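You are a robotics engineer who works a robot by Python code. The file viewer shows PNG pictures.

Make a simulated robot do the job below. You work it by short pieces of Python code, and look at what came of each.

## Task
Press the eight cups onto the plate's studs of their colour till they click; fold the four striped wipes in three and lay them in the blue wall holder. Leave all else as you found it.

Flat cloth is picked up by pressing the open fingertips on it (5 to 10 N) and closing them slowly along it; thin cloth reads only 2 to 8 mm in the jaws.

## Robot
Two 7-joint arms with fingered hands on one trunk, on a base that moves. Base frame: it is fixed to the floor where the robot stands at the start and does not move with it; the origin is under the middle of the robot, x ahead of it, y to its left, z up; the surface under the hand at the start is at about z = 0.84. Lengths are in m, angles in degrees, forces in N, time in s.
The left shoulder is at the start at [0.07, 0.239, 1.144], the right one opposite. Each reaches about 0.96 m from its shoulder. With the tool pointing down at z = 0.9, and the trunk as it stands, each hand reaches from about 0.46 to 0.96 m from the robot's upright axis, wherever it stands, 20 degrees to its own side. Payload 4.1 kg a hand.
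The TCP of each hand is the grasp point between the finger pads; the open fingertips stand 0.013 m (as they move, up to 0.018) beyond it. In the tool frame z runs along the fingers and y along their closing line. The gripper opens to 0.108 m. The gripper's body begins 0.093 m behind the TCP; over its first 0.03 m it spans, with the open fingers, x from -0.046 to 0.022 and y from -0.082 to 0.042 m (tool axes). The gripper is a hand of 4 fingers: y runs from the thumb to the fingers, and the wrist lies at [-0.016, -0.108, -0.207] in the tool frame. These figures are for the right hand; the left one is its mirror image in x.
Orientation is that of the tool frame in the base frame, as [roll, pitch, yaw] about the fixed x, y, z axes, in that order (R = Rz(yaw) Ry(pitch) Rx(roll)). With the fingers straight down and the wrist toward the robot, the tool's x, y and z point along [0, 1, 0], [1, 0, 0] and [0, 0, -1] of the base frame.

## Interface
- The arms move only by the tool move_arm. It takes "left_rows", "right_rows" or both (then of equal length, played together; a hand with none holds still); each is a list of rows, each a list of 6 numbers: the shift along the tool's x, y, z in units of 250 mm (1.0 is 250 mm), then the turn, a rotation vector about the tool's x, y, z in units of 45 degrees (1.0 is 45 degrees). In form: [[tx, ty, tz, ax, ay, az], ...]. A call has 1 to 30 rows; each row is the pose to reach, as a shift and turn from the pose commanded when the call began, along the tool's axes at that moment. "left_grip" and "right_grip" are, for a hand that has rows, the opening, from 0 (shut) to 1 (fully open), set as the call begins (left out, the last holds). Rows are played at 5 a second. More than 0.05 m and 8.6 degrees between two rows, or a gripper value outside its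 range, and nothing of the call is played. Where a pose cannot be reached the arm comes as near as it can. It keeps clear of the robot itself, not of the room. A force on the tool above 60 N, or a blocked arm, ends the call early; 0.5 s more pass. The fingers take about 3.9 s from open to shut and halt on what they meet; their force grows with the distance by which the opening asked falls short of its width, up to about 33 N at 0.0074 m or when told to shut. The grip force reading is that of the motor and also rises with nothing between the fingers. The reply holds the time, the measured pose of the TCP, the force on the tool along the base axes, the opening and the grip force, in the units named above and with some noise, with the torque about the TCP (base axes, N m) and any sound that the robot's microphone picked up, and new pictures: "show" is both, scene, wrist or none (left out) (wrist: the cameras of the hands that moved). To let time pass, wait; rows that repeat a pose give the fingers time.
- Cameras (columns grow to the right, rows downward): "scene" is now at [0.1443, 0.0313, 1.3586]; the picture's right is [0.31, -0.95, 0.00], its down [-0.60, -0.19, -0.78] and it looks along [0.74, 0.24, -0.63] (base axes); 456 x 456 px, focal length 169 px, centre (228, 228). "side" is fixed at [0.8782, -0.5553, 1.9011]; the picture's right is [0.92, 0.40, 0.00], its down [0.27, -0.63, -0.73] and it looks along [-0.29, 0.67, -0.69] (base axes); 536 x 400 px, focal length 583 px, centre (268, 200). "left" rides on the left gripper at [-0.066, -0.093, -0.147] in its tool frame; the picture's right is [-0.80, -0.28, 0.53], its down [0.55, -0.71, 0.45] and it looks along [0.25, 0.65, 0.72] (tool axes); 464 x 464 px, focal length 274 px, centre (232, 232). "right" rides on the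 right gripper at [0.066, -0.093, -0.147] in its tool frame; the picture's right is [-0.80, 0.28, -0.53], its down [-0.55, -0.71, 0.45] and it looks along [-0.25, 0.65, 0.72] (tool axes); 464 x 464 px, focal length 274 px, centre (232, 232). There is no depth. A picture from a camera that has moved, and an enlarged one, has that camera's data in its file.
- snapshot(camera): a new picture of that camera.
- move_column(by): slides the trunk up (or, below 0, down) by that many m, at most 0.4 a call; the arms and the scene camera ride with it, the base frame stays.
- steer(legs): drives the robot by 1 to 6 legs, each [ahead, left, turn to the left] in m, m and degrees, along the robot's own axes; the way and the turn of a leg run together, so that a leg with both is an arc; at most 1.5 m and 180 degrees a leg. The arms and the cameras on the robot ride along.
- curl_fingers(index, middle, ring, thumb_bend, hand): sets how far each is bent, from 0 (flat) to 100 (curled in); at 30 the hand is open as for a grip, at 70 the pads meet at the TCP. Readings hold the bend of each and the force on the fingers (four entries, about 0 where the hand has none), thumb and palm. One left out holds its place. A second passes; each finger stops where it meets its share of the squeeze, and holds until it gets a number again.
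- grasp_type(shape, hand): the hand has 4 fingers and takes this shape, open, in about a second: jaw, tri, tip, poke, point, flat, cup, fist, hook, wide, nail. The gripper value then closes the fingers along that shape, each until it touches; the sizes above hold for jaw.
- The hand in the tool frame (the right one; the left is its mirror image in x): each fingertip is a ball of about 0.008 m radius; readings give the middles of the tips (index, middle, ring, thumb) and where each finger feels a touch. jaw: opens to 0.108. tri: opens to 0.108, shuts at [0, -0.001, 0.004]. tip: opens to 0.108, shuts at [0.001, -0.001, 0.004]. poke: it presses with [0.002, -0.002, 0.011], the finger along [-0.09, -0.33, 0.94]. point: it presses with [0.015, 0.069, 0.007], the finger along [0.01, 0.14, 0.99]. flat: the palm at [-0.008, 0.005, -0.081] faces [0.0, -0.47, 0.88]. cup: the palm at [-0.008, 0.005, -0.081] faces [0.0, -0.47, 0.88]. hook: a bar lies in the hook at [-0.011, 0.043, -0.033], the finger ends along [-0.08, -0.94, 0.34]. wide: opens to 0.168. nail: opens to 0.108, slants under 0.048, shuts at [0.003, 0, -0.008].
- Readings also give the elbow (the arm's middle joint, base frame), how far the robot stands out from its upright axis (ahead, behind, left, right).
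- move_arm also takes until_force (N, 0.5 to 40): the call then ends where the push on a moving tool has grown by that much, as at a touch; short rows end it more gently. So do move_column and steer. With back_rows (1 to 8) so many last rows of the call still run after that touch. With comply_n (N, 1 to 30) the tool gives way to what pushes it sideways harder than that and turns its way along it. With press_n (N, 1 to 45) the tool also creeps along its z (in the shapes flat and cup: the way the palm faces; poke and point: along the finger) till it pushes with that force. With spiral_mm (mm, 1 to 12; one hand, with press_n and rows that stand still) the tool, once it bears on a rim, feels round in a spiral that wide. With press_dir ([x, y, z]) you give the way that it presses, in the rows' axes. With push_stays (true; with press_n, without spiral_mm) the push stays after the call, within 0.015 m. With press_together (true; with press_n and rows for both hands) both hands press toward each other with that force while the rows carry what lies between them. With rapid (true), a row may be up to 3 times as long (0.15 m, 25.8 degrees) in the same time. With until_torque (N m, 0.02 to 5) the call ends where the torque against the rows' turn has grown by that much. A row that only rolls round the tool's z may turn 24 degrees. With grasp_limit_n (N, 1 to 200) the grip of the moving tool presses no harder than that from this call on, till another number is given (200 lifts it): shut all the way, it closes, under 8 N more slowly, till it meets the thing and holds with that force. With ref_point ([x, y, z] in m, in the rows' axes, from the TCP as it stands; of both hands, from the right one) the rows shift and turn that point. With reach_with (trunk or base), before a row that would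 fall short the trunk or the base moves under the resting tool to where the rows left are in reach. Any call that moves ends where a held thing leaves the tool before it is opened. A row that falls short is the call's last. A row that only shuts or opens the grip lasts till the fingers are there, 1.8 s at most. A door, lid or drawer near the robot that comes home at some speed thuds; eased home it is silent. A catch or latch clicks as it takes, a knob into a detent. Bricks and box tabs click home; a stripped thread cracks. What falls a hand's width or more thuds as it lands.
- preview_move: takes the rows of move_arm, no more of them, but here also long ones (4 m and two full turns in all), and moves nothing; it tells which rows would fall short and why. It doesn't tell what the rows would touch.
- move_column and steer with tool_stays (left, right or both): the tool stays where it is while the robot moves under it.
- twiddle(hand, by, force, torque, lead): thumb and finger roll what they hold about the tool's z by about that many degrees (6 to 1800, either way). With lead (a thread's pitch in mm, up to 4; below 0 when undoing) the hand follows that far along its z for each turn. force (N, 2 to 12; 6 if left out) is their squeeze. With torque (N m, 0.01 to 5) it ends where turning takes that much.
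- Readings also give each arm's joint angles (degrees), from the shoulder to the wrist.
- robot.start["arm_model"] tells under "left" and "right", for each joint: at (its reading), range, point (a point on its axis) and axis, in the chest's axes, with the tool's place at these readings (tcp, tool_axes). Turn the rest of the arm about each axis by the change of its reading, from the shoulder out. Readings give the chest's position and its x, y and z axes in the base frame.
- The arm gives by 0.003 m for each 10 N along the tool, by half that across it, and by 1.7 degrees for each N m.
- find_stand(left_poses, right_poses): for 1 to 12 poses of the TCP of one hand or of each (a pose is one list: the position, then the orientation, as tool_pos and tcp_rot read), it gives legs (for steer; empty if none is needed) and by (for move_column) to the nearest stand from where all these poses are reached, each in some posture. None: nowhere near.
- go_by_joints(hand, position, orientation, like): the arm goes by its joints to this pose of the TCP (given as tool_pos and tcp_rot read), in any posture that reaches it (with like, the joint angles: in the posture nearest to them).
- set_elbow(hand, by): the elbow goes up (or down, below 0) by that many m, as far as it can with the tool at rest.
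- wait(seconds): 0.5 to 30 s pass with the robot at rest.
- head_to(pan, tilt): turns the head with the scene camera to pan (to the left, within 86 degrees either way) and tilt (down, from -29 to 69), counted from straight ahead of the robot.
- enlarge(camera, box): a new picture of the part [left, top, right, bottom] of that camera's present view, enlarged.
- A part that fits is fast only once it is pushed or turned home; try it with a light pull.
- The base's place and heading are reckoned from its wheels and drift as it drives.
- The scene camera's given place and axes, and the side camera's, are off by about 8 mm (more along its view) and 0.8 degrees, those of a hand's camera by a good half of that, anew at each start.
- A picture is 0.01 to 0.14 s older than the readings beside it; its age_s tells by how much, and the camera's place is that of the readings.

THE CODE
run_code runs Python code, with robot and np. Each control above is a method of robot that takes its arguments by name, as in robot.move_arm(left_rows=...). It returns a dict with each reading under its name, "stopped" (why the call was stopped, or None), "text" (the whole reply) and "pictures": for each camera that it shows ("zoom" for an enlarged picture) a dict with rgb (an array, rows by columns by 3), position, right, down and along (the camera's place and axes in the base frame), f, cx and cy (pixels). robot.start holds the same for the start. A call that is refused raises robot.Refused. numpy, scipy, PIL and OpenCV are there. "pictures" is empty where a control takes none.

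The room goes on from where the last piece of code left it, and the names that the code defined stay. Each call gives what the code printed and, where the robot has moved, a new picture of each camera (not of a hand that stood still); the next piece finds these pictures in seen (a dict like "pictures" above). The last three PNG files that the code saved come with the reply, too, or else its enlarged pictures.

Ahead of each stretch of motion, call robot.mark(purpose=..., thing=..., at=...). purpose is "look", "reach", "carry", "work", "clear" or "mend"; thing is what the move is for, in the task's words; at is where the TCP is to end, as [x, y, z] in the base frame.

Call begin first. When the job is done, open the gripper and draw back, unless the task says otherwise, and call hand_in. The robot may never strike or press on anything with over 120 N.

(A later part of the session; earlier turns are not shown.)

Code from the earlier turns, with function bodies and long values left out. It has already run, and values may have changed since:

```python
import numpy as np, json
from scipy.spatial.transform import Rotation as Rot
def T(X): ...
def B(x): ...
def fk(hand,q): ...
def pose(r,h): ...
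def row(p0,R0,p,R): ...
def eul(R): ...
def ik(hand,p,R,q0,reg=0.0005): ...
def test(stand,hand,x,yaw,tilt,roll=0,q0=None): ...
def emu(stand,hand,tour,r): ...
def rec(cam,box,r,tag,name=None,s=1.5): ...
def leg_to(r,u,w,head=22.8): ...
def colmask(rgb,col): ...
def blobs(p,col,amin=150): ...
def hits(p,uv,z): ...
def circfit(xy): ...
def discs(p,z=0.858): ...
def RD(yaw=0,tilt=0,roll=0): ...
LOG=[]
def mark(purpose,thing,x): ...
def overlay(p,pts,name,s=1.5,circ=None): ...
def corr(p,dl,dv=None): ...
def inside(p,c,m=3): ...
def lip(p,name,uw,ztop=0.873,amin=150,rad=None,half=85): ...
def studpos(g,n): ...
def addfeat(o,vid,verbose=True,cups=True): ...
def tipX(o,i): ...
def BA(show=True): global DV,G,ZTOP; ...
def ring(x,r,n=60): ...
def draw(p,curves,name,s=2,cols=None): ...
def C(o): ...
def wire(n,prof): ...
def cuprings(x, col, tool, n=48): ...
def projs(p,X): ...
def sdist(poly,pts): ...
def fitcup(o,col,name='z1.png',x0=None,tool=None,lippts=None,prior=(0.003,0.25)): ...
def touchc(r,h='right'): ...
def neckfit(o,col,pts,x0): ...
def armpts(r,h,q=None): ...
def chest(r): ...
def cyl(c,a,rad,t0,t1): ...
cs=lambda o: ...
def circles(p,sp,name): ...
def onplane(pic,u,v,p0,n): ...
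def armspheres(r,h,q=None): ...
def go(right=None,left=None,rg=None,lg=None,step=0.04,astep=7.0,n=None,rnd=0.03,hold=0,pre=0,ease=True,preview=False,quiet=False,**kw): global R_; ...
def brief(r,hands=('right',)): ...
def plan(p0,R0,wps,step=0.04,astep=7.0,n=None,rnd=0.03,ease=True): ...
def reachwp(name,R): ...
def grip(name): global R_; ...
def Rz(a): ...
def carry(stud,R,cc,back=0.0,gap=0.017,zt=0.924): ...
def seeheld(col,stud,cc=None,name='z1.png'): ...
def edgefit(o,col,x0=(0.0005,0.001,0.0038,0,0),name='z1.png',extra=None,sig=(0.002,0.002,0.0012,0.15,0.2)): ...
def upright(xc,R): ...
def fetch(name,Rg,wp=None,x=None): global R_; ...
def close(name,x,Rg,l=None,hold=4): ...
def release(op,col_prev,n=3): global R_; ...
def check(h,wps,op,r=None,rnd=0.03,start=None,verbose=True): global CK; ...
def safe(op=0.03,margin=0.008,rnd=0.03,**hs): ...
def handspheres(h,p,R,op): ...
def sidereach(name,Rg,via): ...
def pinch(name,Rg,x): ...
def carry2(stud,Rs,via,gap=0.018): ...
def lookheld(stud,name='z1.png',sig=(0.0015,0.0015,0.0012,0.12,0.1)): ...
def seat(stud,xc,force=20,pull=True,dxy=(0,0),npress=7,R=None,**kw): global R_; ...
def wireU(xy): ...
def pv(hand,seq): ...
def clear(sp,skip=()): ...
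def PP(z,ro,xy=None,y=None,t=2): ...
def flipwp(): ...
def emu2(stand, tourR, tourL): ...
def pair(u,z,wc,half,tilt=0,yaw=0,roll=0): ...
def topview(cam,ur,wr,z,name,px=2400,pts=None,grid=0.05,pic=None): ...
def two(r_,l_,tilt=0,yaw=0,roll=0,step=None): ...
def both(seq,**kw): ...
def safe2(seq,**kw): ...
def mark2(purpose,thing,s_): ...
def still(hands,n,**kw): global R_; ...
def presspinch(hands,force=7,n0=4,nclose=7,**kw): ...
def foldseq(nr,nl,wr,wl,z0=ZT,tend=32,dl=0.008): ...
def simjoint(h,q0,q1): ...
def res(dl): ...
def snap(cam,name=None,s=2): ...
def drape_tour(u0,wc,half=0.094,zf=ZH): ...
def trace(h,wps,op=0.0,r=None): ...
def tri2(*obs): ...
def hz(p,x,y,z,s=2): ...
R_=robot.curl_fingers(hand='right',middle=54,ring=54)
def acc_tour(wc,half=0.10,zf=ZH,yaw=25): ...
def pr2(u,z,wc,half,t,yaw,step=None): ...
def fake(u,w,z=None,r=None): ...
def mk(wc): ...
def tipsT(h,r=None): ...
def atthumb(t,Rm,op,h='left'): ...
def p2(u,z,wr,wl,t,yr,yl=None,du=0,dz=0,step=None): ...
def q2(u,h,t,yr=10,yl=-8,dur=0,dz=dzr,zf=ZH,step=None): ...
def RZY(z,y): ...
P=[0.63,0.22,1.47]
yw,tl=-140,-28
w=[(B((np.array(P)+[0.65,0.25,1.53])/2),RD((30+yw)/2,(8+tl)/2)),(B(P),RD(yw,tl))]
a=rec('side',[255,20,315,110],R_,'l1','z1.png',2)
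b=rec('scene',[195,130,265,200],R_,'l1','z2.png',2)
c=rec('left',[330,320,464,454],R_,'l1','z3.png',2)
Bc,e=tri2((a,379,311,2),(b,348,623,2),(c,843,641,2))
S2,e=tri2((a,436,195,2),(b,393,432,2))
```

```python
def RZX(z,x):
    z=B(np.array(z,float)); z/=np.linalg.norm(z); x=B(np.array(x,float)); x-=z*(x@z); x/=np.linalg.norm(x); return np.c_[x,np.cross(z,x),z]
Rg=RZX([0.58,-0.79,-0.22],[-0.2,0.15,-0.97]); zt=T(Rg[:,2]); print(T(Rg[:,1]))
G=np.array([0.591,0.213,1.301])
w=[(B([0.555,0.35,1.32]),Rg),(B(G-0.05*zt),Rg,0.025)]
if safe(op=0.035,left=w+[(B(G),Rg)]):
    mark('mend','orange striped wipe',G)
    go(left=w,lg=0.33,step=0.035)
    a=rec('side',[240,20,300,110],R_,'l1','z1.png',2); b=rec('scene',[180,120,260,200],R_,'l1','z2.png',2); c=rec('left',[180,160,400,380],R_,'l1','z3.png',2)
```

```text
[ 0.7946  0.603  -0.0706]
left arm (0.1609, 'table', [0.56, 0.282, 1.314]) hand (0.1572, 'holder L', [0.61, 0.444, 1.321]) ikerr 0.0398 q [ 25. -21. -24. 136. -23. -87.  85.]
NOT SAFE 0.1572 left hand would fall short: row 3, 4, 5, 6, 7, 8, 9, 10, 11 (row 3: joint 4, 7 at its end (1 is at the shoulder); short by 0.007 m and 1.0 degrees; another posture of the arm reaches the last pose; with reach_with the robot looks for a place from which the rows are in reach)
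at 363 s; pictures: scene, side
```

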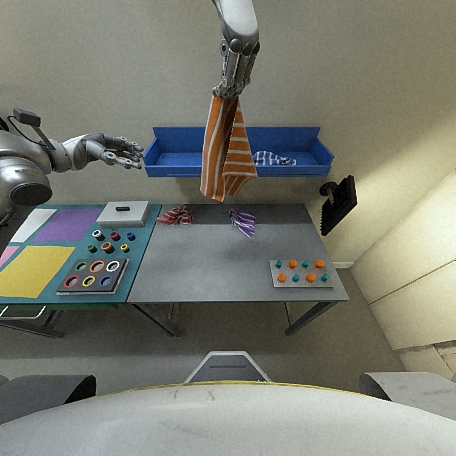

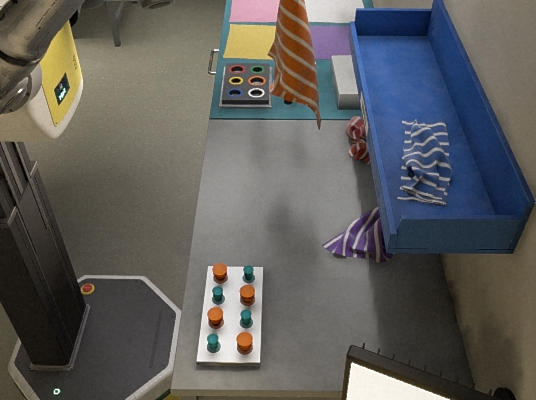

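```python
for z in ([0.5,-0.72,-0.45],[0.45,-0.8,-0.4],[0.42,-0.87,-0.25],[0.55,-0.7,-0.45]):
    Rg=RZX(z,[-0.2,0.15,-0.97]); zt=T(Rg[:,2])
    w=[(B(G-0.045*zt),Rg,0.03),(B(G),Rg)]
    print(z,pv('left',w)); check('left',w,0.035)
print(T(R_['left_elbow']))
```

```text
Traceback (most recent call last):
  File "code144", line 5, in <module>
    print(z,pv('left',w)); check('left',w,0.035)
            ~~^^^^^^^^^^
  File "code56", line 6, in pv
    p0,R0=pose(R_,hand); return robot.preview_move(**{hand+'_rows':[row(p0,R0,p,R) for p,R in seq]})['text'].split('\n')[0]
                                                                                       ^^^
ValueError: too many values to unpack (expected 2)
at 363 s; pictures: none, as the robot has not moved
```

```python
def pv(hand,seq):
    p0,R0=pose(R_,hand); return robot.preview_move(**{hand+'_rows':[row(p0,R0,s[0],s[1]) for s in seq]})['text'].split('\n')[0]
for z in ([0.5,-0.72,-0.45],[0.45,-0.8,-0.4],[0.42,-0.87,-0.25],[0.55,-0.7,-0.45]):
    Rg=RZX(z,[-0.2,0.15,-0.97]); zt=T(Rg[:,2])
    w=[(B(G-0.045*zt),Rg,0.03),(B(G),Rg)]
    print(z,pv('left',w)); check('left',w,0.035)
print(T(R_['left_elbow']))
```

```text
[0.5, -0.72, -0.45] left hand would fall short: row 1 (row 1: joint 4, 6 at its end (1 is at the shoulder); short by 0.111 m and 11.0 degrees; another posture of the arm reaches the last pose; with reach_with the robot looks for a place from which the rows are in reach)
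left arm (0.1687, 'table', [0.591, 0.213, 1.301]) hand (0.1523, 'holder L', [0.616, 0.442, 1.321]) ikerr 0.0429 q [  37.  -21.  -19.  134.  -24. -106.   78.]
[0.45, -0.8, -0.4] left hand would fall short: row 1, 2 (row 1: joint 4, 7 at its end (1 is at the shoulder); short by 0.097 m and 8.0 degrees; another posture of the arm reaches the last pose; with reach_with the robot looks for a place from which the rows are in reach)
left arm (0.1552, 'table', [0.591, 0.213, 1.301]) hand (0.1522, 'holder L', [0.616, 0.441, 1.32]) ikerr 0.0318 q [  41.    8.  -31.  139.   -0. -105.  110.]
[0.42, -0.87, -0.25] left hand would fall short: row 1 (row 1: joint 4, 7 at its end (1 is at the shoulder); short by 0.075 m and 7.0 degrees; another posture of the arm reaches the last pose; with reach_with the robot looks for a place from which the rows are in reach)
left arm (0.2247, 'tools', [0.607, 0.403, 1.318]) hand (0.1512, 'holder L', [0.616, 0.441, 1.32]) ikerr 0.0193 q [ 57.  48. -61. 142.   4. -78. 161.]
[0.55, -0.7, -0.45] left hand would fall short: row 1, 2 (row 1: joint 4, 7 at its end (1 is at the shoulder); short by 0.122 m and 14.0 degrees; another posture of the arm reaches the last pose; with reach_with the robot looks for a place from which the rows are in reach)
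left arm (0.1675, 'table', [0.591, 0.213, 1.301]) hand (0.1527, 'holder L', [0.616, 0.442, 1.321]) ikerr 0.0444 q [  36.  -21.  -22.  133.  -28. -105.   80.]
[0.2427 0.7734 1.184 ]
at 363 s; pictures: scene, side
```

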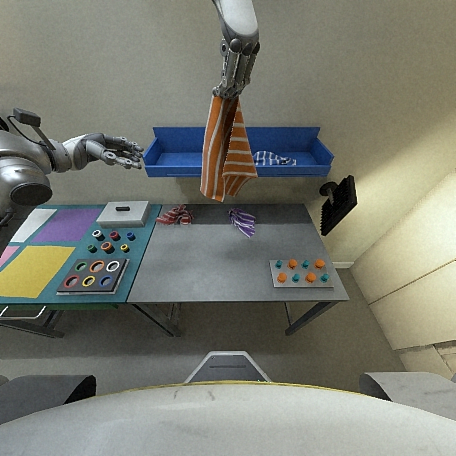

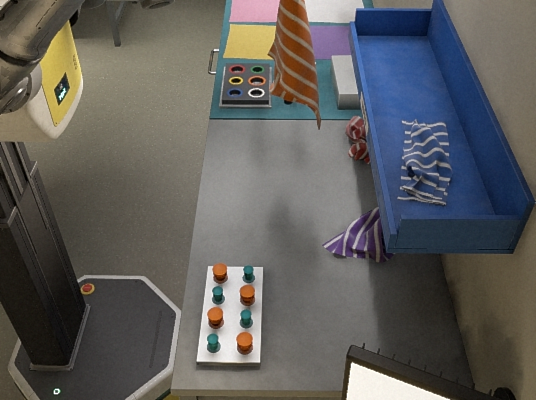

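```python
Rg=RZX([0.56,-0.79,-0.25],[-0.2,0.15,-0.97]); zt=T(Rg[:,2])
pr_,Rr=pose(R_,'right')
for D in ([0.05,-0.05,-0.03],[0.055,-0.09,-0.03],[0.05,-0.07,-0.09]):
    D=np.array(D); G2=G+D
    w=[(B([0.61,0.33+D[1],1.32+D[2]/2]),RZX([0.42,-0.85,-0.33],[-0.15,0.3,-0.93])),(B(G2-0.06*zt),Rg,0.03),(B(G2),Rg)]
    print(D,pv('left',w),pv('right',[(pr_+B(D),Rr)])); check('left',w,0.035); check('right',[(pr_+B(D),Rr)],0)
```

```text
[ 0.05 -0.05 -0.03] every row is in reach every row is in reach
left arm (0.192, 'tools', [0.615, 0.364, 1.312]) hand (0.1255, 'holder lip', [0.641, 0.163, 1.271]) ikerr 0.0 q [ 60.  35. -67. 128.  -5. -86. 164.]
right arm (0.2452, 'wall', [0.679, 0.169, 1.44]) hand (0.2379, 'wall', [0.679, 0.169, 1.44]) ikerr 0.0 q [ 129.   34. -115.   48.  -41.  106.   -9.]
[ 0.055 -0.09  -0.03 ] every row is in reach every row is in reach
left arm (0.1445, 'tools', [0.611, 0.266, 1.307]) hand (0.1207, 'holder lip', [0.646, 0.123, 1.271]) ikerr 0.0 q [ 42.   7. -46. 120. -16. -85. 130.]
right arm (0.2426, 'wall', [0.684, 0.129, 1.44]) hand (0.2329, 'wall', [0.684, 0.129, 1.44]) ikerr 0.0 q [ 128.   38. -116.   51.  -42.  106.  -11.]
[ 0.05 -0.07 -0.09] every row is in reach every row is in reach
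left arm (0.1277, 'table', [0.63, 0.158, 1.216]) hand (0.1132, 'holder lip', [0.641, 0.143, 1.211]) ikerr 0.0 q [ 32.   9. -46. 120. -21. -76. 129.]
right arm (0.2424, 'wall', [0.679, 0.149, 1.38]) hand (0.1882, 'holder lip', [0.679, 0.149, 1.38]) ikerr 0.0 q [ 126.   38. -115.   60.  -43.   97.   -6.]
at 363 s; pictures: scene, side
```

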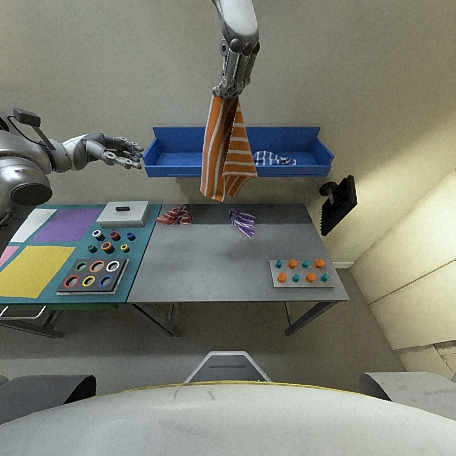

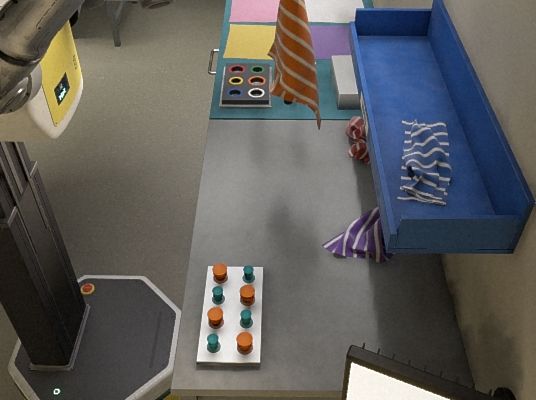

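```python
D=np.array([0.05,-0.07,-0.04]); G2=G+D
w=[(B([0.605,0.33+D[1],1.32+D[2]/2]),RZX([0.42,-0.85,-0.33],[-0.15,0.3,-0.93])),(B(G2-0.06*zt),Rg,0.025)]
wR=[(pr_+B(D),Rr)]
if safe(op=0.035,left=w,right=wR):
    mark('mend','orange striped wipe',G2)
    go(left=w,right=wR,lg=0.33,step=0.03)
    a=rec('side',[270,50,340,150],R_,'l1','z1.png',2); b=rec('scene',[205,120,285,200],R_,'l1','z2.png',2); c=rec('left',[180,160,400,380],R_,'l1','z3.png',2)
```

```text
left arm (0.1931, 'tools', [0.613, 0.363, 1.311]) hand (0.1484, 'holder L', [0.619, 0.441, 1.319]) ikerr 0.0 q [ 62.  41. -72. 137.  -5. -90. 169.]
right arm (0.2452, 'wall', [0.679, 0.149, 1.43]) hand (0.2301, 'holder lip', [0.679, 0.149, 1.43]) ikerr 0.0 q [ 128.   37. -115.   52.  -42.  104.   -9.]
t=367.1 stopped=None
 right: T=[0.6796 0.1503 1.4297] y=[-0.68  -0.565 -0.468] z=[ 0.356  0.304 -0.884] F=[ 1.7 -1.9  0.3] open=0.0 gf=14.8 ff=[0.0, 0.1, 0.0, 0.0, 0.1, 0.0] q=[ 128.   37. -114.   53.  -42.  104.   -8.]
 left: T=[0.6089 0.1902 1.2751] y=[ 0.803  0.592 -0.07 ] z=[ 0.561 -0.79  -0.248] F=[ 1.9  3.7 -1.5] open=0.034 gf=0.0 ff=[0.1, 0.0, 0.0, 0.0, 0.0, 0.1] q=[ 38.  16. -46. 134. -14. -90. 130.]
at 370 s; pictures: scene, right, left, side, z1.png, z2.png, z3.png
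```

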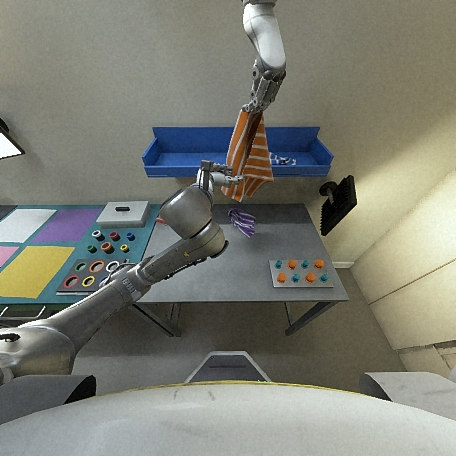

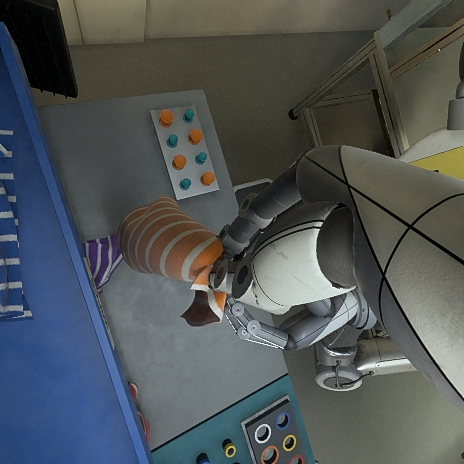

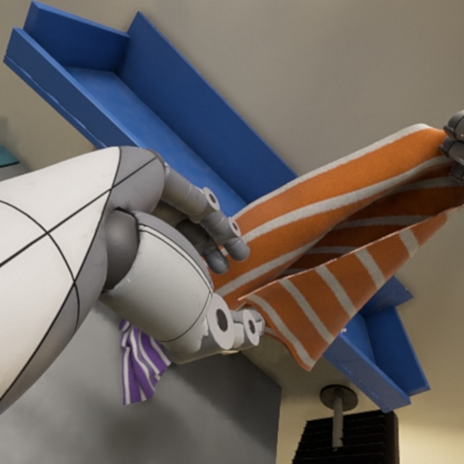

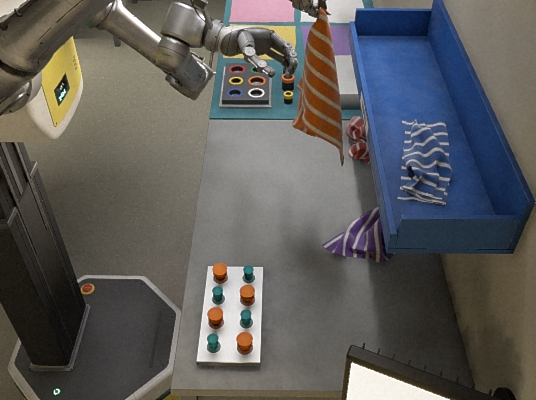

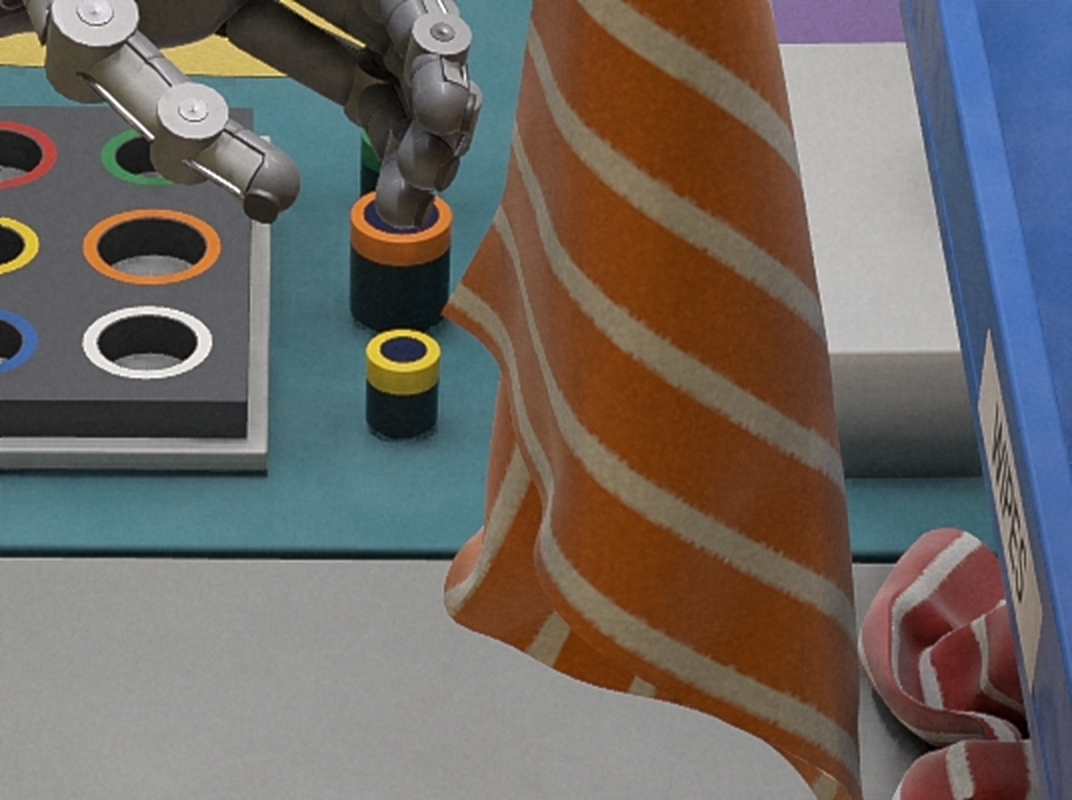

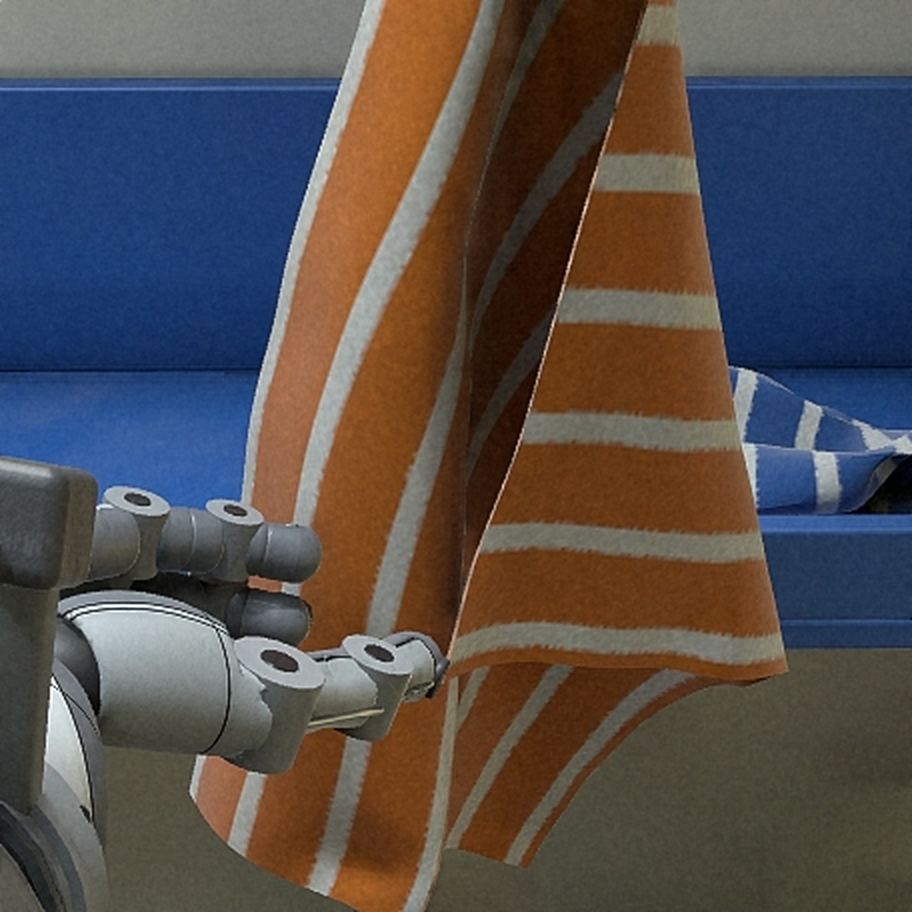

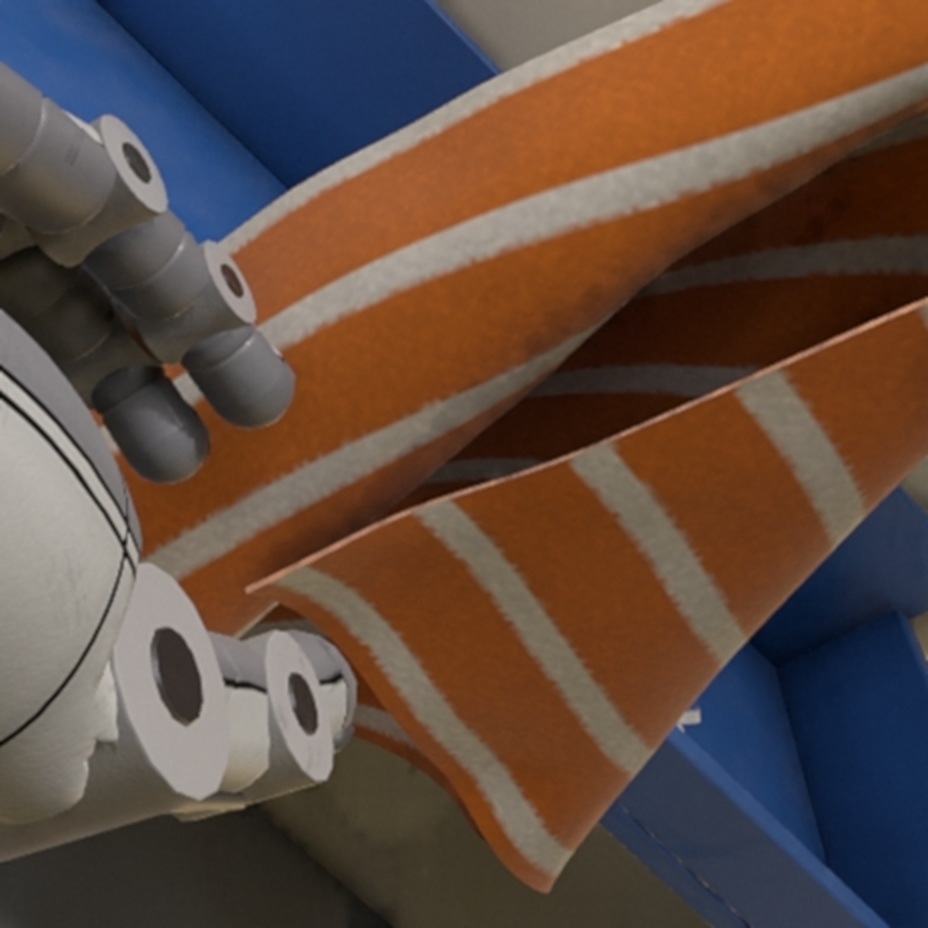

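```python
def intool(h,x):
    p,Rm=pose(R_,h); return (Rm.T@(B(x)-p)).round(4)
Bc,e=tri2((a,442,313,2),(c,247,590,2)); print('B',Bc,e,intool('left',Bc))
S1,e=tri2((a,456,294,2),(b,458,645,2),(c,292,575,2)); print('S1',S1,e,intool('left',S1))
S2,e=tri2((a,498,215,2),(b,484,538,2),(c,432,508,2)); print('S2',S2,e,intool('left',S2))
S3,e=tri2((a,515,135,2),(b,527,428,2),(c,592,452,2)); print('S3',S3,e,intool('left',S3))
```

```text
B [0.635 0.17  1.245] [0.0027, 0.0027] [0.0206 0.0111 0.0381]
S1 [0.638 0.161 1.254] [0.0017, 0.006, 0.0063] [0.0099 0.0076 0.0446]
S2 [0.646 0.154 1.281] [0.0012, 0.0045, 0.0045] [-0.019  0.008  0.048]
S3 [0.649 0.144 1.309] [0.0012, 0.0038, 0.0041] [-0.0482  0.0025  0.0506]
at 370 s; pictures: none, as the robot has not moved
```

```python
a=rec('side',[270,50,340,150],R_,'l1','z1.png',2); b=rec('scene',[205,120,285,200],R_,'l1','z2.png',2); c=rec('left',[180,160,400,380],R_,'l1','z3.png',2)
```

```text
at 370 s; pictures: z1.png, z2.png, z3.png
```

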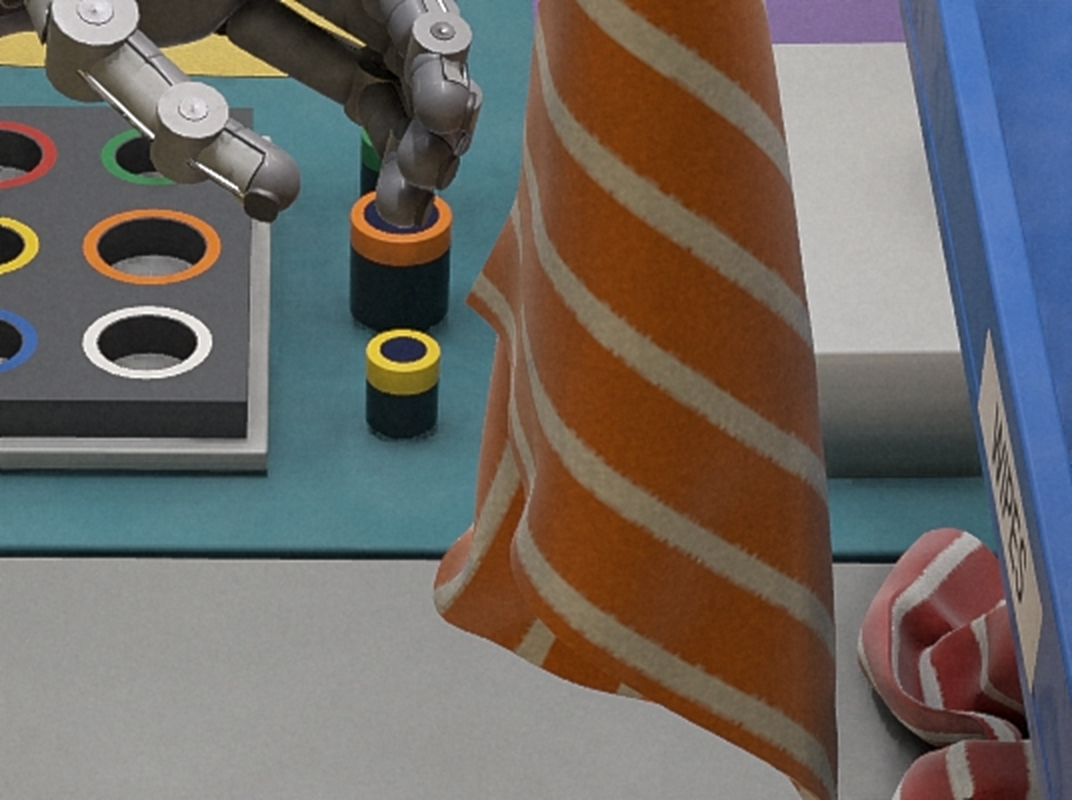

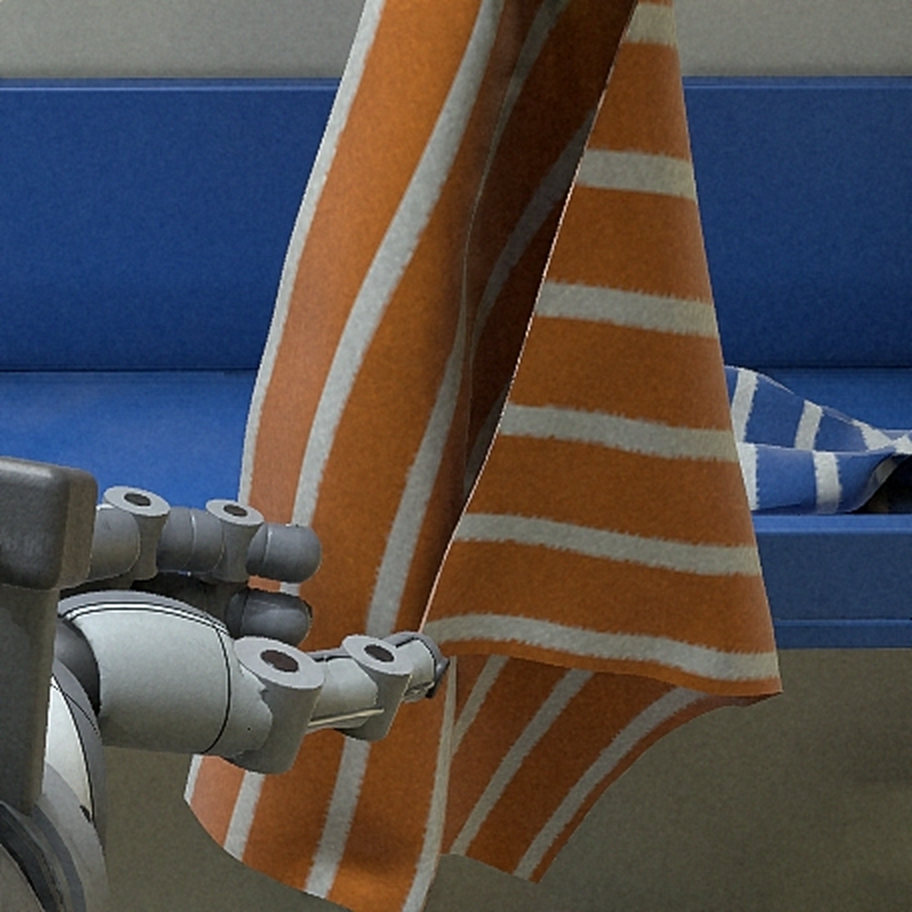

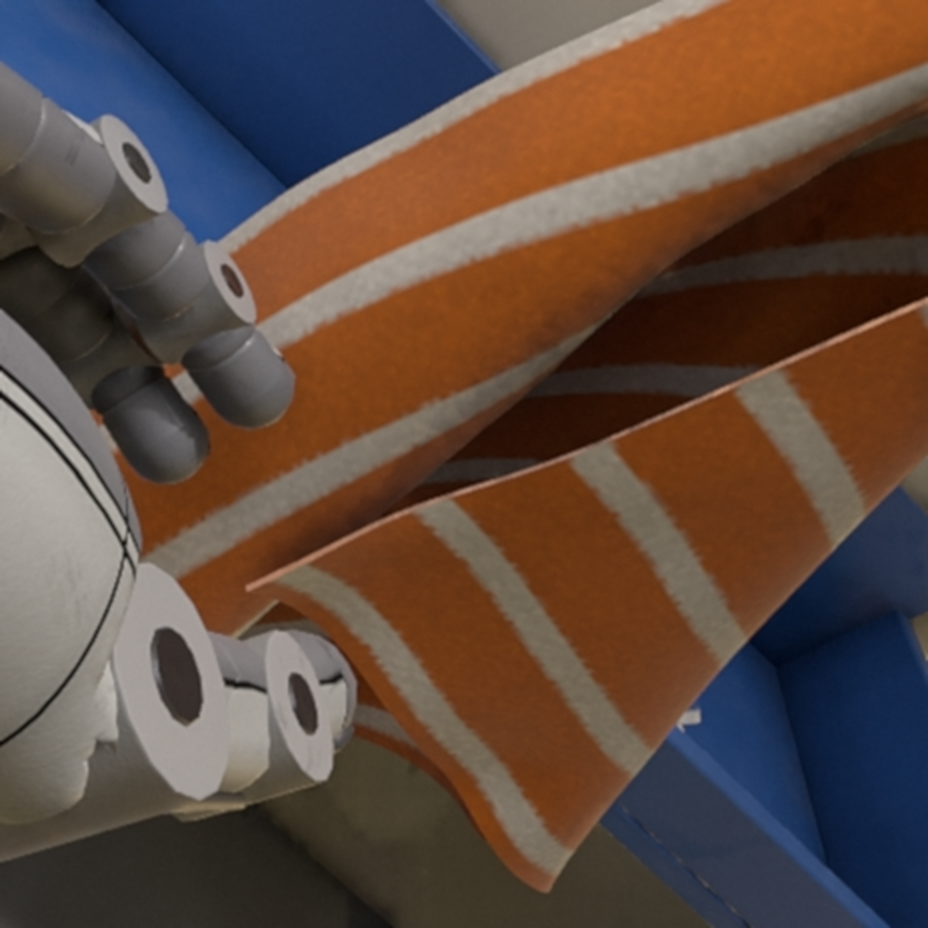

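```python
Bc,e=tri2((a,467,302,2),(c,247,590,2)); print('B',Bc,e,intool('left',Bc))
S1,e=tri2((a,479,283,2),(b,428,632,2),(c,292,575,2)); print('S1',S1,e,intool('left',S1))
S2,e=tri2((a,513,210,2),(b,458,526,2),(c,432,508,2)); print('S2',S2,e,intool('left',S2))
```

```text
B [0.639 0.17  1.245] [0.0004, 0.0004] [0.0198 0.0143 0.0403]
S1 [0.642 0.165 1.254] [0.0008, 0.0019, 0.0019] [0.0097 0.0131 0.0437]
S2 [0.649 0.157 1.281] [0.0002, 0.001, 0.001] [-0.0191  0.0121  0.0473]
at 370 s; pictures: none, as the robot has not moved
```

```python
p,Rm=pose(R_,'left')
w=[(p+Rm@np.array([0,0.008,0.028]),Rm),(p+Rm@np.array([-0.001,0.008,0.058]),Rm)]
mark('mend','orange striped wipe',T(w[-1][0]))
go(left=w,step=0.018)
c=rec('left',[180,160,400,380],R_,'l1','z1.png',2)
still(['left'],2,left_grip=0.0)
c=rec('left',[180,160,400,380],R_,'l1','z2.png',2); a=rec('side',[270,50,340,150],R_,'l1','z3.png',2)
```

```text
t=371.3 stopped=None
 left: T=[0.6477 0.1491 1.2613] y=[ 0.803  0.592 -0.07 ] z=[ 0.561 -0.79  -0.248] F=[ 0.7  2.6 -1.4] open=0.034 gf=0.0 ff=[0.0, 0.0, 0.0, 0.0, 0.0, 0.2] q=[ 41.  13. -47. 124. -15. -84. 132.]
t=375.0 stopped=None
 left: T=[0.6477 0.1491 1.2614] y=[ 0.803  0.592 -0.07 ] z=[ 0.561 -0.79  -0.248] F=[ 0.5  2.6 -1.3] open=0.0 gf=15.0 ff=[0.0, 0.1, 0.0, 0.0, 0.0, 0.0] q=[ 41.  13. -47. 124. -15. -84. 132.]
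  [left_mean force]: [-0.53, 2.79, -1.29]
at 376 s; pictures: scene, left, side, z1.png, z2.png, z3.png
```

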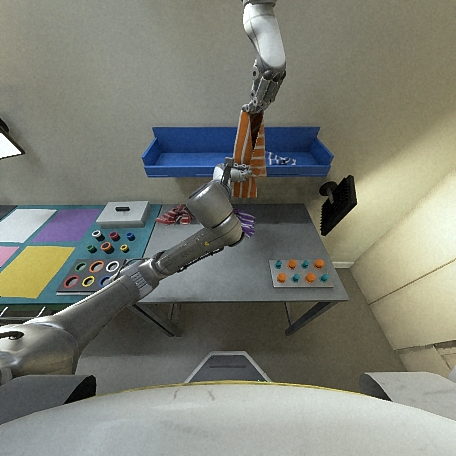

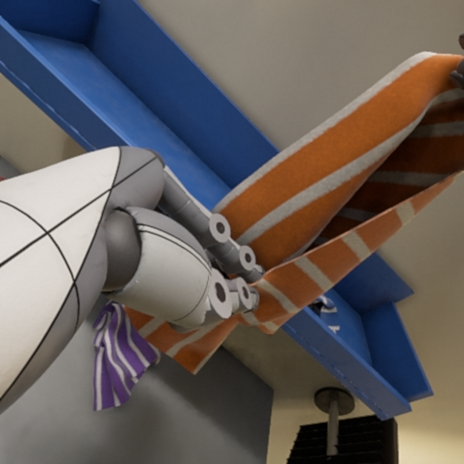

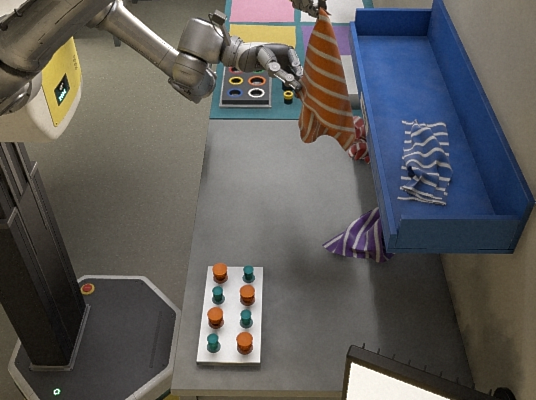

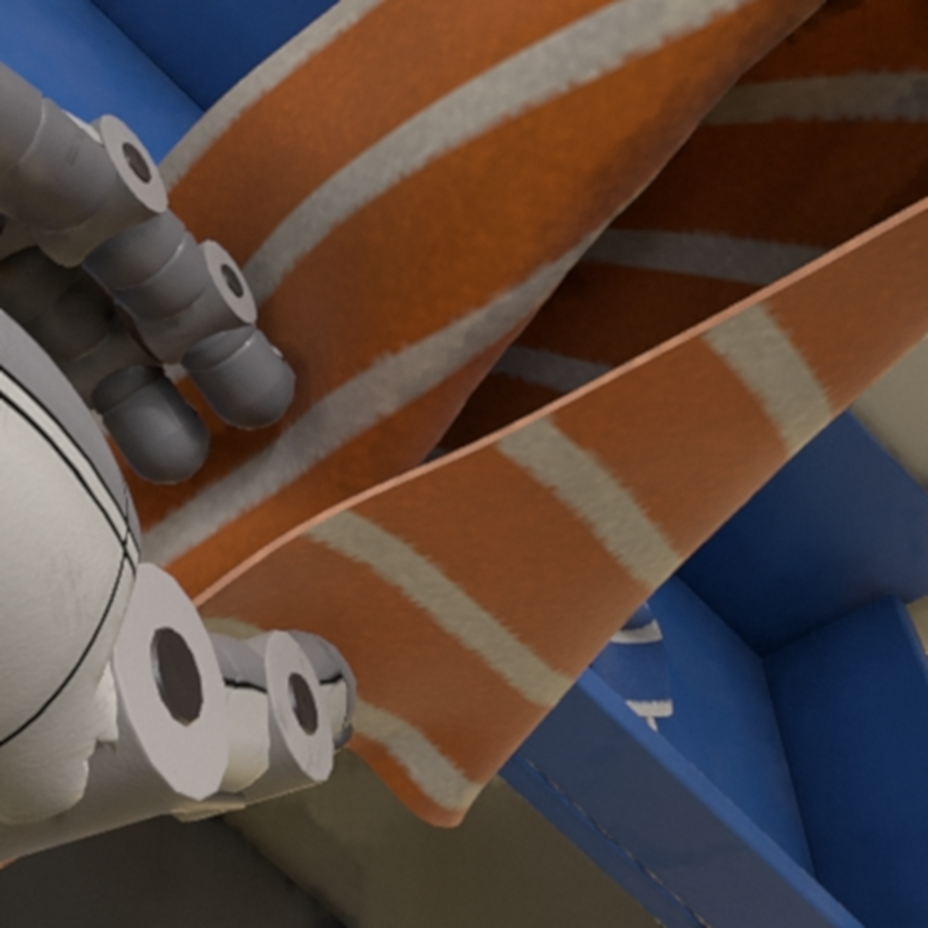

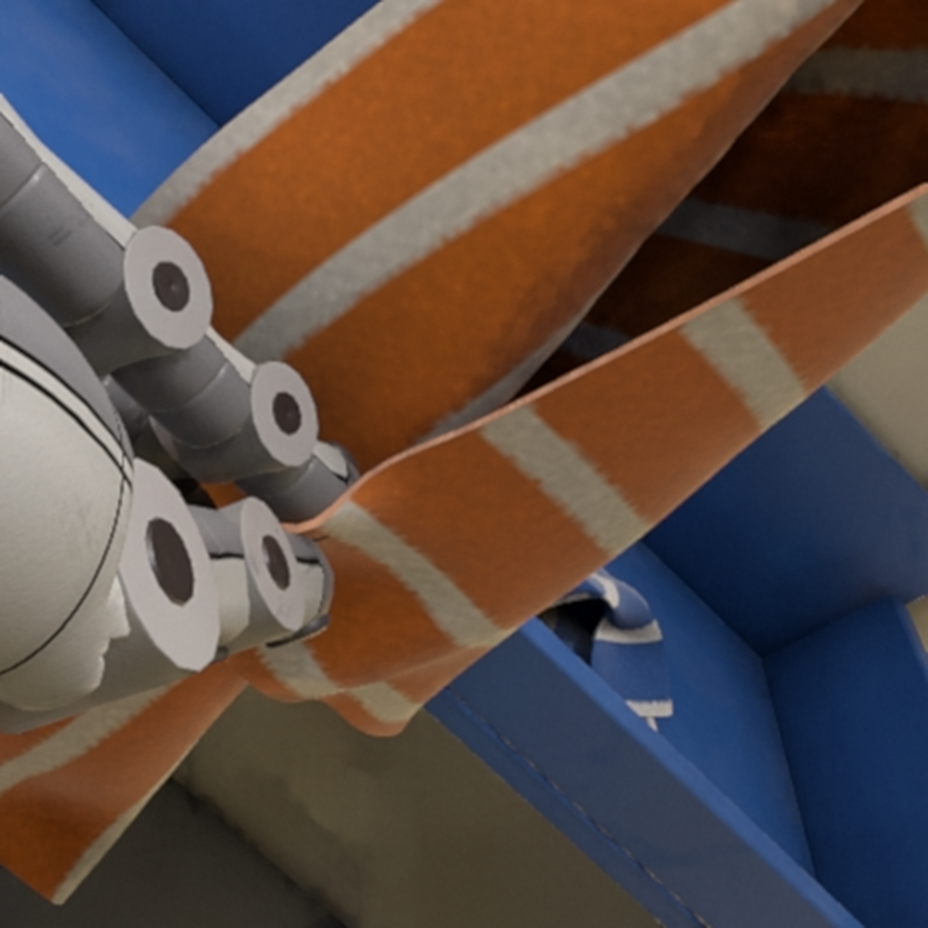

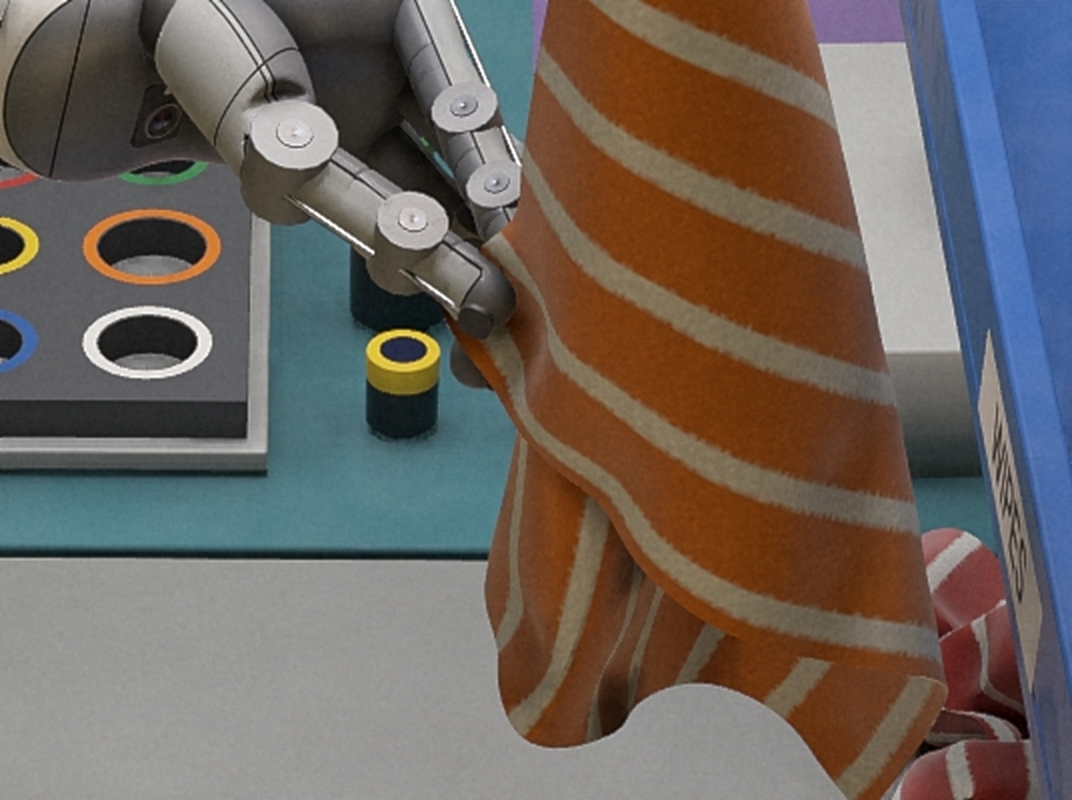

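```python
c_,Rc_=chest(R_); q0=np.array(R_['right_joint angles'],float)
pT,RT_=B([0.70,0.18,1.48]),RD(15,18)
q1,e,ea=ik('right',Rc_.T@(pT-c_),Rc_.T@RT_,np.array([105,50,-65,75,60,-70,35.])); print(q0,q1.round(),e,ea)
```

```text
[ 128.4   37.3 -114.4   53.5  -42.   103.9   -7.7] [101.  50. -58. 107.  64. -83.  66.] 2.518691984998002e-06 0.00036508219315865826
at 376 s; pictures: none, as the robot has not moved
```

```python
from scipy.spatial.transform import Slerp
def play(right=None,left=None,rg=None,lg=None,preview=False,**kw):
    global R_
    args={}
    for h,ps in(('right',right),('left',left)):
        if ps is None: continue
        st=pose(R_,h); args[h+'_rows']=[[float(v) for v in row(*st,p,R)] for p,R in ps]
    if preview: return robot.preview_move(**args)['text']
    if rg is not None: args['right_grip']=float(rg)
    if lg is not None: args['left_grip']=float(lg)
    R_=robot.move_arm(**args,**kw); LOG.append(R_); brief(R_,tuple(h for h,ps in(('right',right),('left',left)) if ps is not None)); return R_
pr0,Rr0=pose(R_,'right'); pl0,Rl0=pose(R_,'left')
ts=np.linspace(0,1,201); Rs=[Rc_@fk('right',q0+(q1-q0)*t)[1] for t in ts]
E0=Rr0@Rs[0].T; Rs=[Rot.from_rotvec(Rot.from_matrix(E0).as_rotvec()*(1-t)).as_matrix()@Rm for t,Rm in zip(ts,Rs)]
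ang=np.r_[0,np.cumsum([np.degrees(Rot.from_matrix(Rs[i].T@Rs[i+1]).magnitude()) for i in range(200)])]; print('total',ang[-1])
N=int(np.ceil(ang[-1]/8.0)); idx=[int(np.searchsorted(ang,ang[-1]*k/N-1e-9)) for k in range(1,N+1)]
Rl1=RD(-8,18); sl=Slerp([0,1],Rot.from_matrix([Rl0,Rl1]))
d0=T(pl0-pr0); PR=[];PL=[]; qq=q0.copy(); ql=np.array(R_['left_joint angles'],float)
sm=lambda x:np.clip(x,0,1)**2*(3-2*np.clip(x,0,1))
for k,i in enumerate(idx):
    f=(k+1)/N; p=pr0+(pT-pr0)*sm(f); PR.append((p,Rs[i]))
    g=sm((f-0.4)/0.6); th=np.radians(95)*g; rad=np.linalg.norm(d0)+(0.192-np.linalg.norm(d0))*g
    d=np.array([d0[0]*(1-g),rad*np.sin(th),-np.sqrt(rad**2-(d0[0]*(1-g))**2)*np.cos(th)]); PL.append((p+B(d),sl(g).as_matrix()))
    qq,e,ea=ik('right',Rc_.T@(p-c_),Rc_.T@Rs[i],qq if k else q0); ql,e2,_=ik('left',Rc_.T@(PL[-1][0]-c_),Rc_.T@PL[-1][1],ql)
    hs1=handspheres('right',*PR[-1],0)+armspheres(R_,'right',qq); hs2=handspheres('left',*PL[-1],0)+armspheres(R_,'left',ql)
    dm=min(np.linalg.norm(a_[0]-b_[0])-a_[1]-b_[1] for a_ in hs1 for b_ in hs2)
    if k%2==1 or k==N-1: print(k,T(Rs[i][:,2]).round(2),T(Rs[i][:,1]).round(2),qq.round(),round(e,3),'|',ql.round(),round(e2,3),'gap',round(dm,3),clear(hs1),clear(hs2))
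print(N)
```

```text
total 233.37795418735342
1 [ 0.42  0.52 -0.74] [-0.66 -0.38 -0.64] [ 125.   47. -109.   63.  -38.   91.   -4.] 0.0 | [ 41.  13. -46. 123. -14. -83. 132.] 0.0 gap 0.116 (0.2297, 'holder lip') (0.1271, 'holder lip')
3 [ 0.48  0.66 -0.58] [-0.67 -0.15 -0.72] [ 120.   55. -104.   72.  -32.   79.   -2.] 0.0 | [ 41.  13. -46. 123. -14. -83. 132.] 0.0 gap 0.112 (0.2294, 'holder lip') (0.1268, 'holder lip')
5 [ 0.53  0.74 -0.42] [-0.69  0.09 -0.71] [ 115.   61. -100.   79.  -26.   67.    1.] 0.0 | [ 41.  13. -46. 124. -14. -84. 132.] 0.0 gap 0.109 (0.2307, 'holder lip') (0.1264, 'holder lip')
7 [ 0.59  0.76 -0.28] [-0.71  0.33 -0.62] [108.  65. -96.  86. -19.  56.   2.] 0.0 | [ 41.  14. -45. 124. -13. -84. 132.] 0.0 gap 0.108 (0.2334, 'holder lip') (0.1259, 'holder lip')
9 [ 0.66  0.73 -0.17] [-0.71  0.53 -0.46] [102.  68. -91.  92. -11.  45.   4.] 0.0 | [ 42.  14. -45. 124. -12. -84. 131.] 0.0 gap 0.105 (0.2372, 'holder lip') (0.1256, 'holder lip')
11 [ 0.73  0.67 -0.11] [-0.67  0.7  -0.24] [ 94.  70. -84. 100.  -3.  33.   6.] 0.0 | [ 42.  14. -44. 124. -12. -84. 131.] 0.0 gap 0.101 (0.2321, 'holder lip') (0.1253, 'holder lip')
13 [ 0.8   0.59 -0.1 ] [-0.6   0.8  -0.01] [ 86.  70. -76. 106.   5.  20.   8.] 0.0 | [ 43.  17. -43. 125.  -8. -85. 129.] 0.0 gap 0.095 (0.2311, 'holder lip') (0.1241, 'holder lip')
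15 [ 0.85  0.51 -0.14] [-0.48  0.85  0.22] [ 79.  68. -67. 112.  10.   7.  13.] 0.0 | [ 45.  22. -40. 128.  -0. -86. 123.] 0.0 gap 0.098 (0.243, 'holder lip') (0.1227, 'holder lip')
17 [ 0.88  0.43 -0.22] [-0.3   0.85  0.44] [ 74.  65. -59. 116.  12.  -8.  21.] 0.0 | [ 48.  31. -37. 130.  12. -88. 114.] 0.0 gap 0.106 (0.2594, 'holder lip') (0.1263, 'holder lip')
19 [ 0.87  0.36 -0.33] [-0.11  0.8   0.59] [ 73.  62. -55. 119.  15. -22.  30.] 0.0 | [ 53.  40. -32. 131.  26. -89. 103.] 0.0 gap 0.116 (0.2624, 'holder lip') (0.141, 'holder lip')
21 [ 0.84  0.3  -0.46] [0.12 0.72 0.68] [ 76.  59. -54. 122.  20. -37.  40.] 0.0 | [ 60.  47. -30. 128.  39. -90.  90.] 0.0 gap 0.125 (0.265, 'holder lip') (0.169, 'holder lip')
23 [ 0.75  0.24 -0.61] [0.37 0.61 0.7 ] [ 81.  57. -54. 122.  28. -51.  49.] 0.0 | [ 69.  51. -29. 122.  49. -93.  77.] 0.0 gap 0.132 (0.2678, 'holder lip') (0.2092, 'holder lip')
25 [ 0.63  0.19 -0.75] [0.6  0.5  0.63] [ 87.  55. -54. 120.  39. -63.  56.] 0.0 | [ 77.  53. -31. 116.  55. -96.  66.] 0.0 gap 0.134 (0.2671, 'wall') (0.2502, 'holder lip')
27 [ 0.47  0.14 -0.87] [0.79 0.37 0.49] [ 93.  52. -54. 115.  52. -75.  61.] 0.0 | [ 83.  53. -33. 111.  58. -98.  58.] 0.0 gap 0.099 (0.2624, 'wall') (0.2564, 'wall')
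29 [ 0.3   0.08 -0.95] [0.92 0.25 0.31] [ 99.  48. -55. 107.  63. -85.  65.] 0.0 | [ 86.  53. -34. 109.  59. -99.  55.] 0.0 gap 0.065 (0.2534, 'wall') (0.2549, 'wall')
30
at 376 s; pictures: none, as the robot has not moved
```

```python
t_=play(right=PR,left=PL,preview=True); print(t_[:900])
print([round(np.degrees(Rot.from_matrix(Rr0.T@Rm).magnitude())) for _,Rm in PR])
```

```text
every row is in reach
left fingertips at the last pose, as now bent (base frame): [[0.507, 0.603, 1.493], [0.503, 0.624, 1.493], [0.495, 0.64, 1.497], [0.495, 0.611, 1.49]]
right fingertips at the last pose, as now bent (base frame): [[0.583, 0.455, 1.481], [0.587, 0.435, 1.477], [0.597, 0.419, 1.482], [0.576, 0.441, 1.48]]
[9, 16, 24, 32, 39, 47, 54, 62, 69, 76, 84, 90, 97, 104, 111, 117, 125, 131, 137, 144, 151, 156, 163, 169, 176, 179, 173, 167, 162, 157]
at 376 s; pictures: scene, side
```

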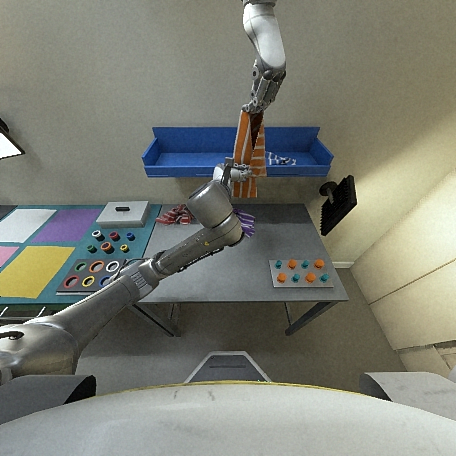

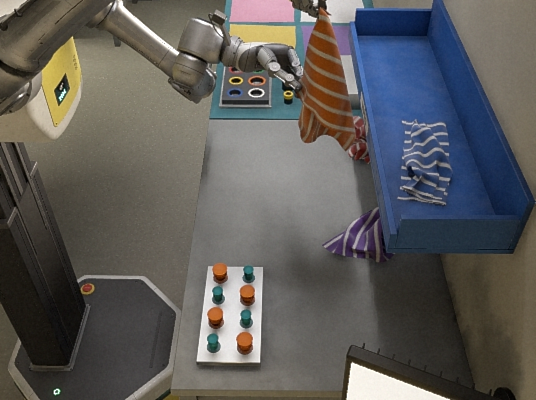

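```python
mark('mend','orange striped wipe',T(pT))
play(right=PR[:20],left=PL[:20])
b=rec('scene',[150,60,320,230],R_,'l1','z2.png',2)
```

```text
Traceback (most recent call last):
  File "code155", line 3, in <module>
    play(right=PR[:20],left=PL[:20])
    ~~~~^^^^^^^^^^^^^^^^^^^^^^^^^^^^
  File "code153", line 12, in play
    R_=robot.move_arm(**args,**kw); LOG.append(R_); brief(R_,tuple(h for h,ps in(('right',right),('left',left)) if ps is not None)); return R_
Refused: row 11 steps farther than a row can; nothing moved
at 376 s; pictures: scene, side
```

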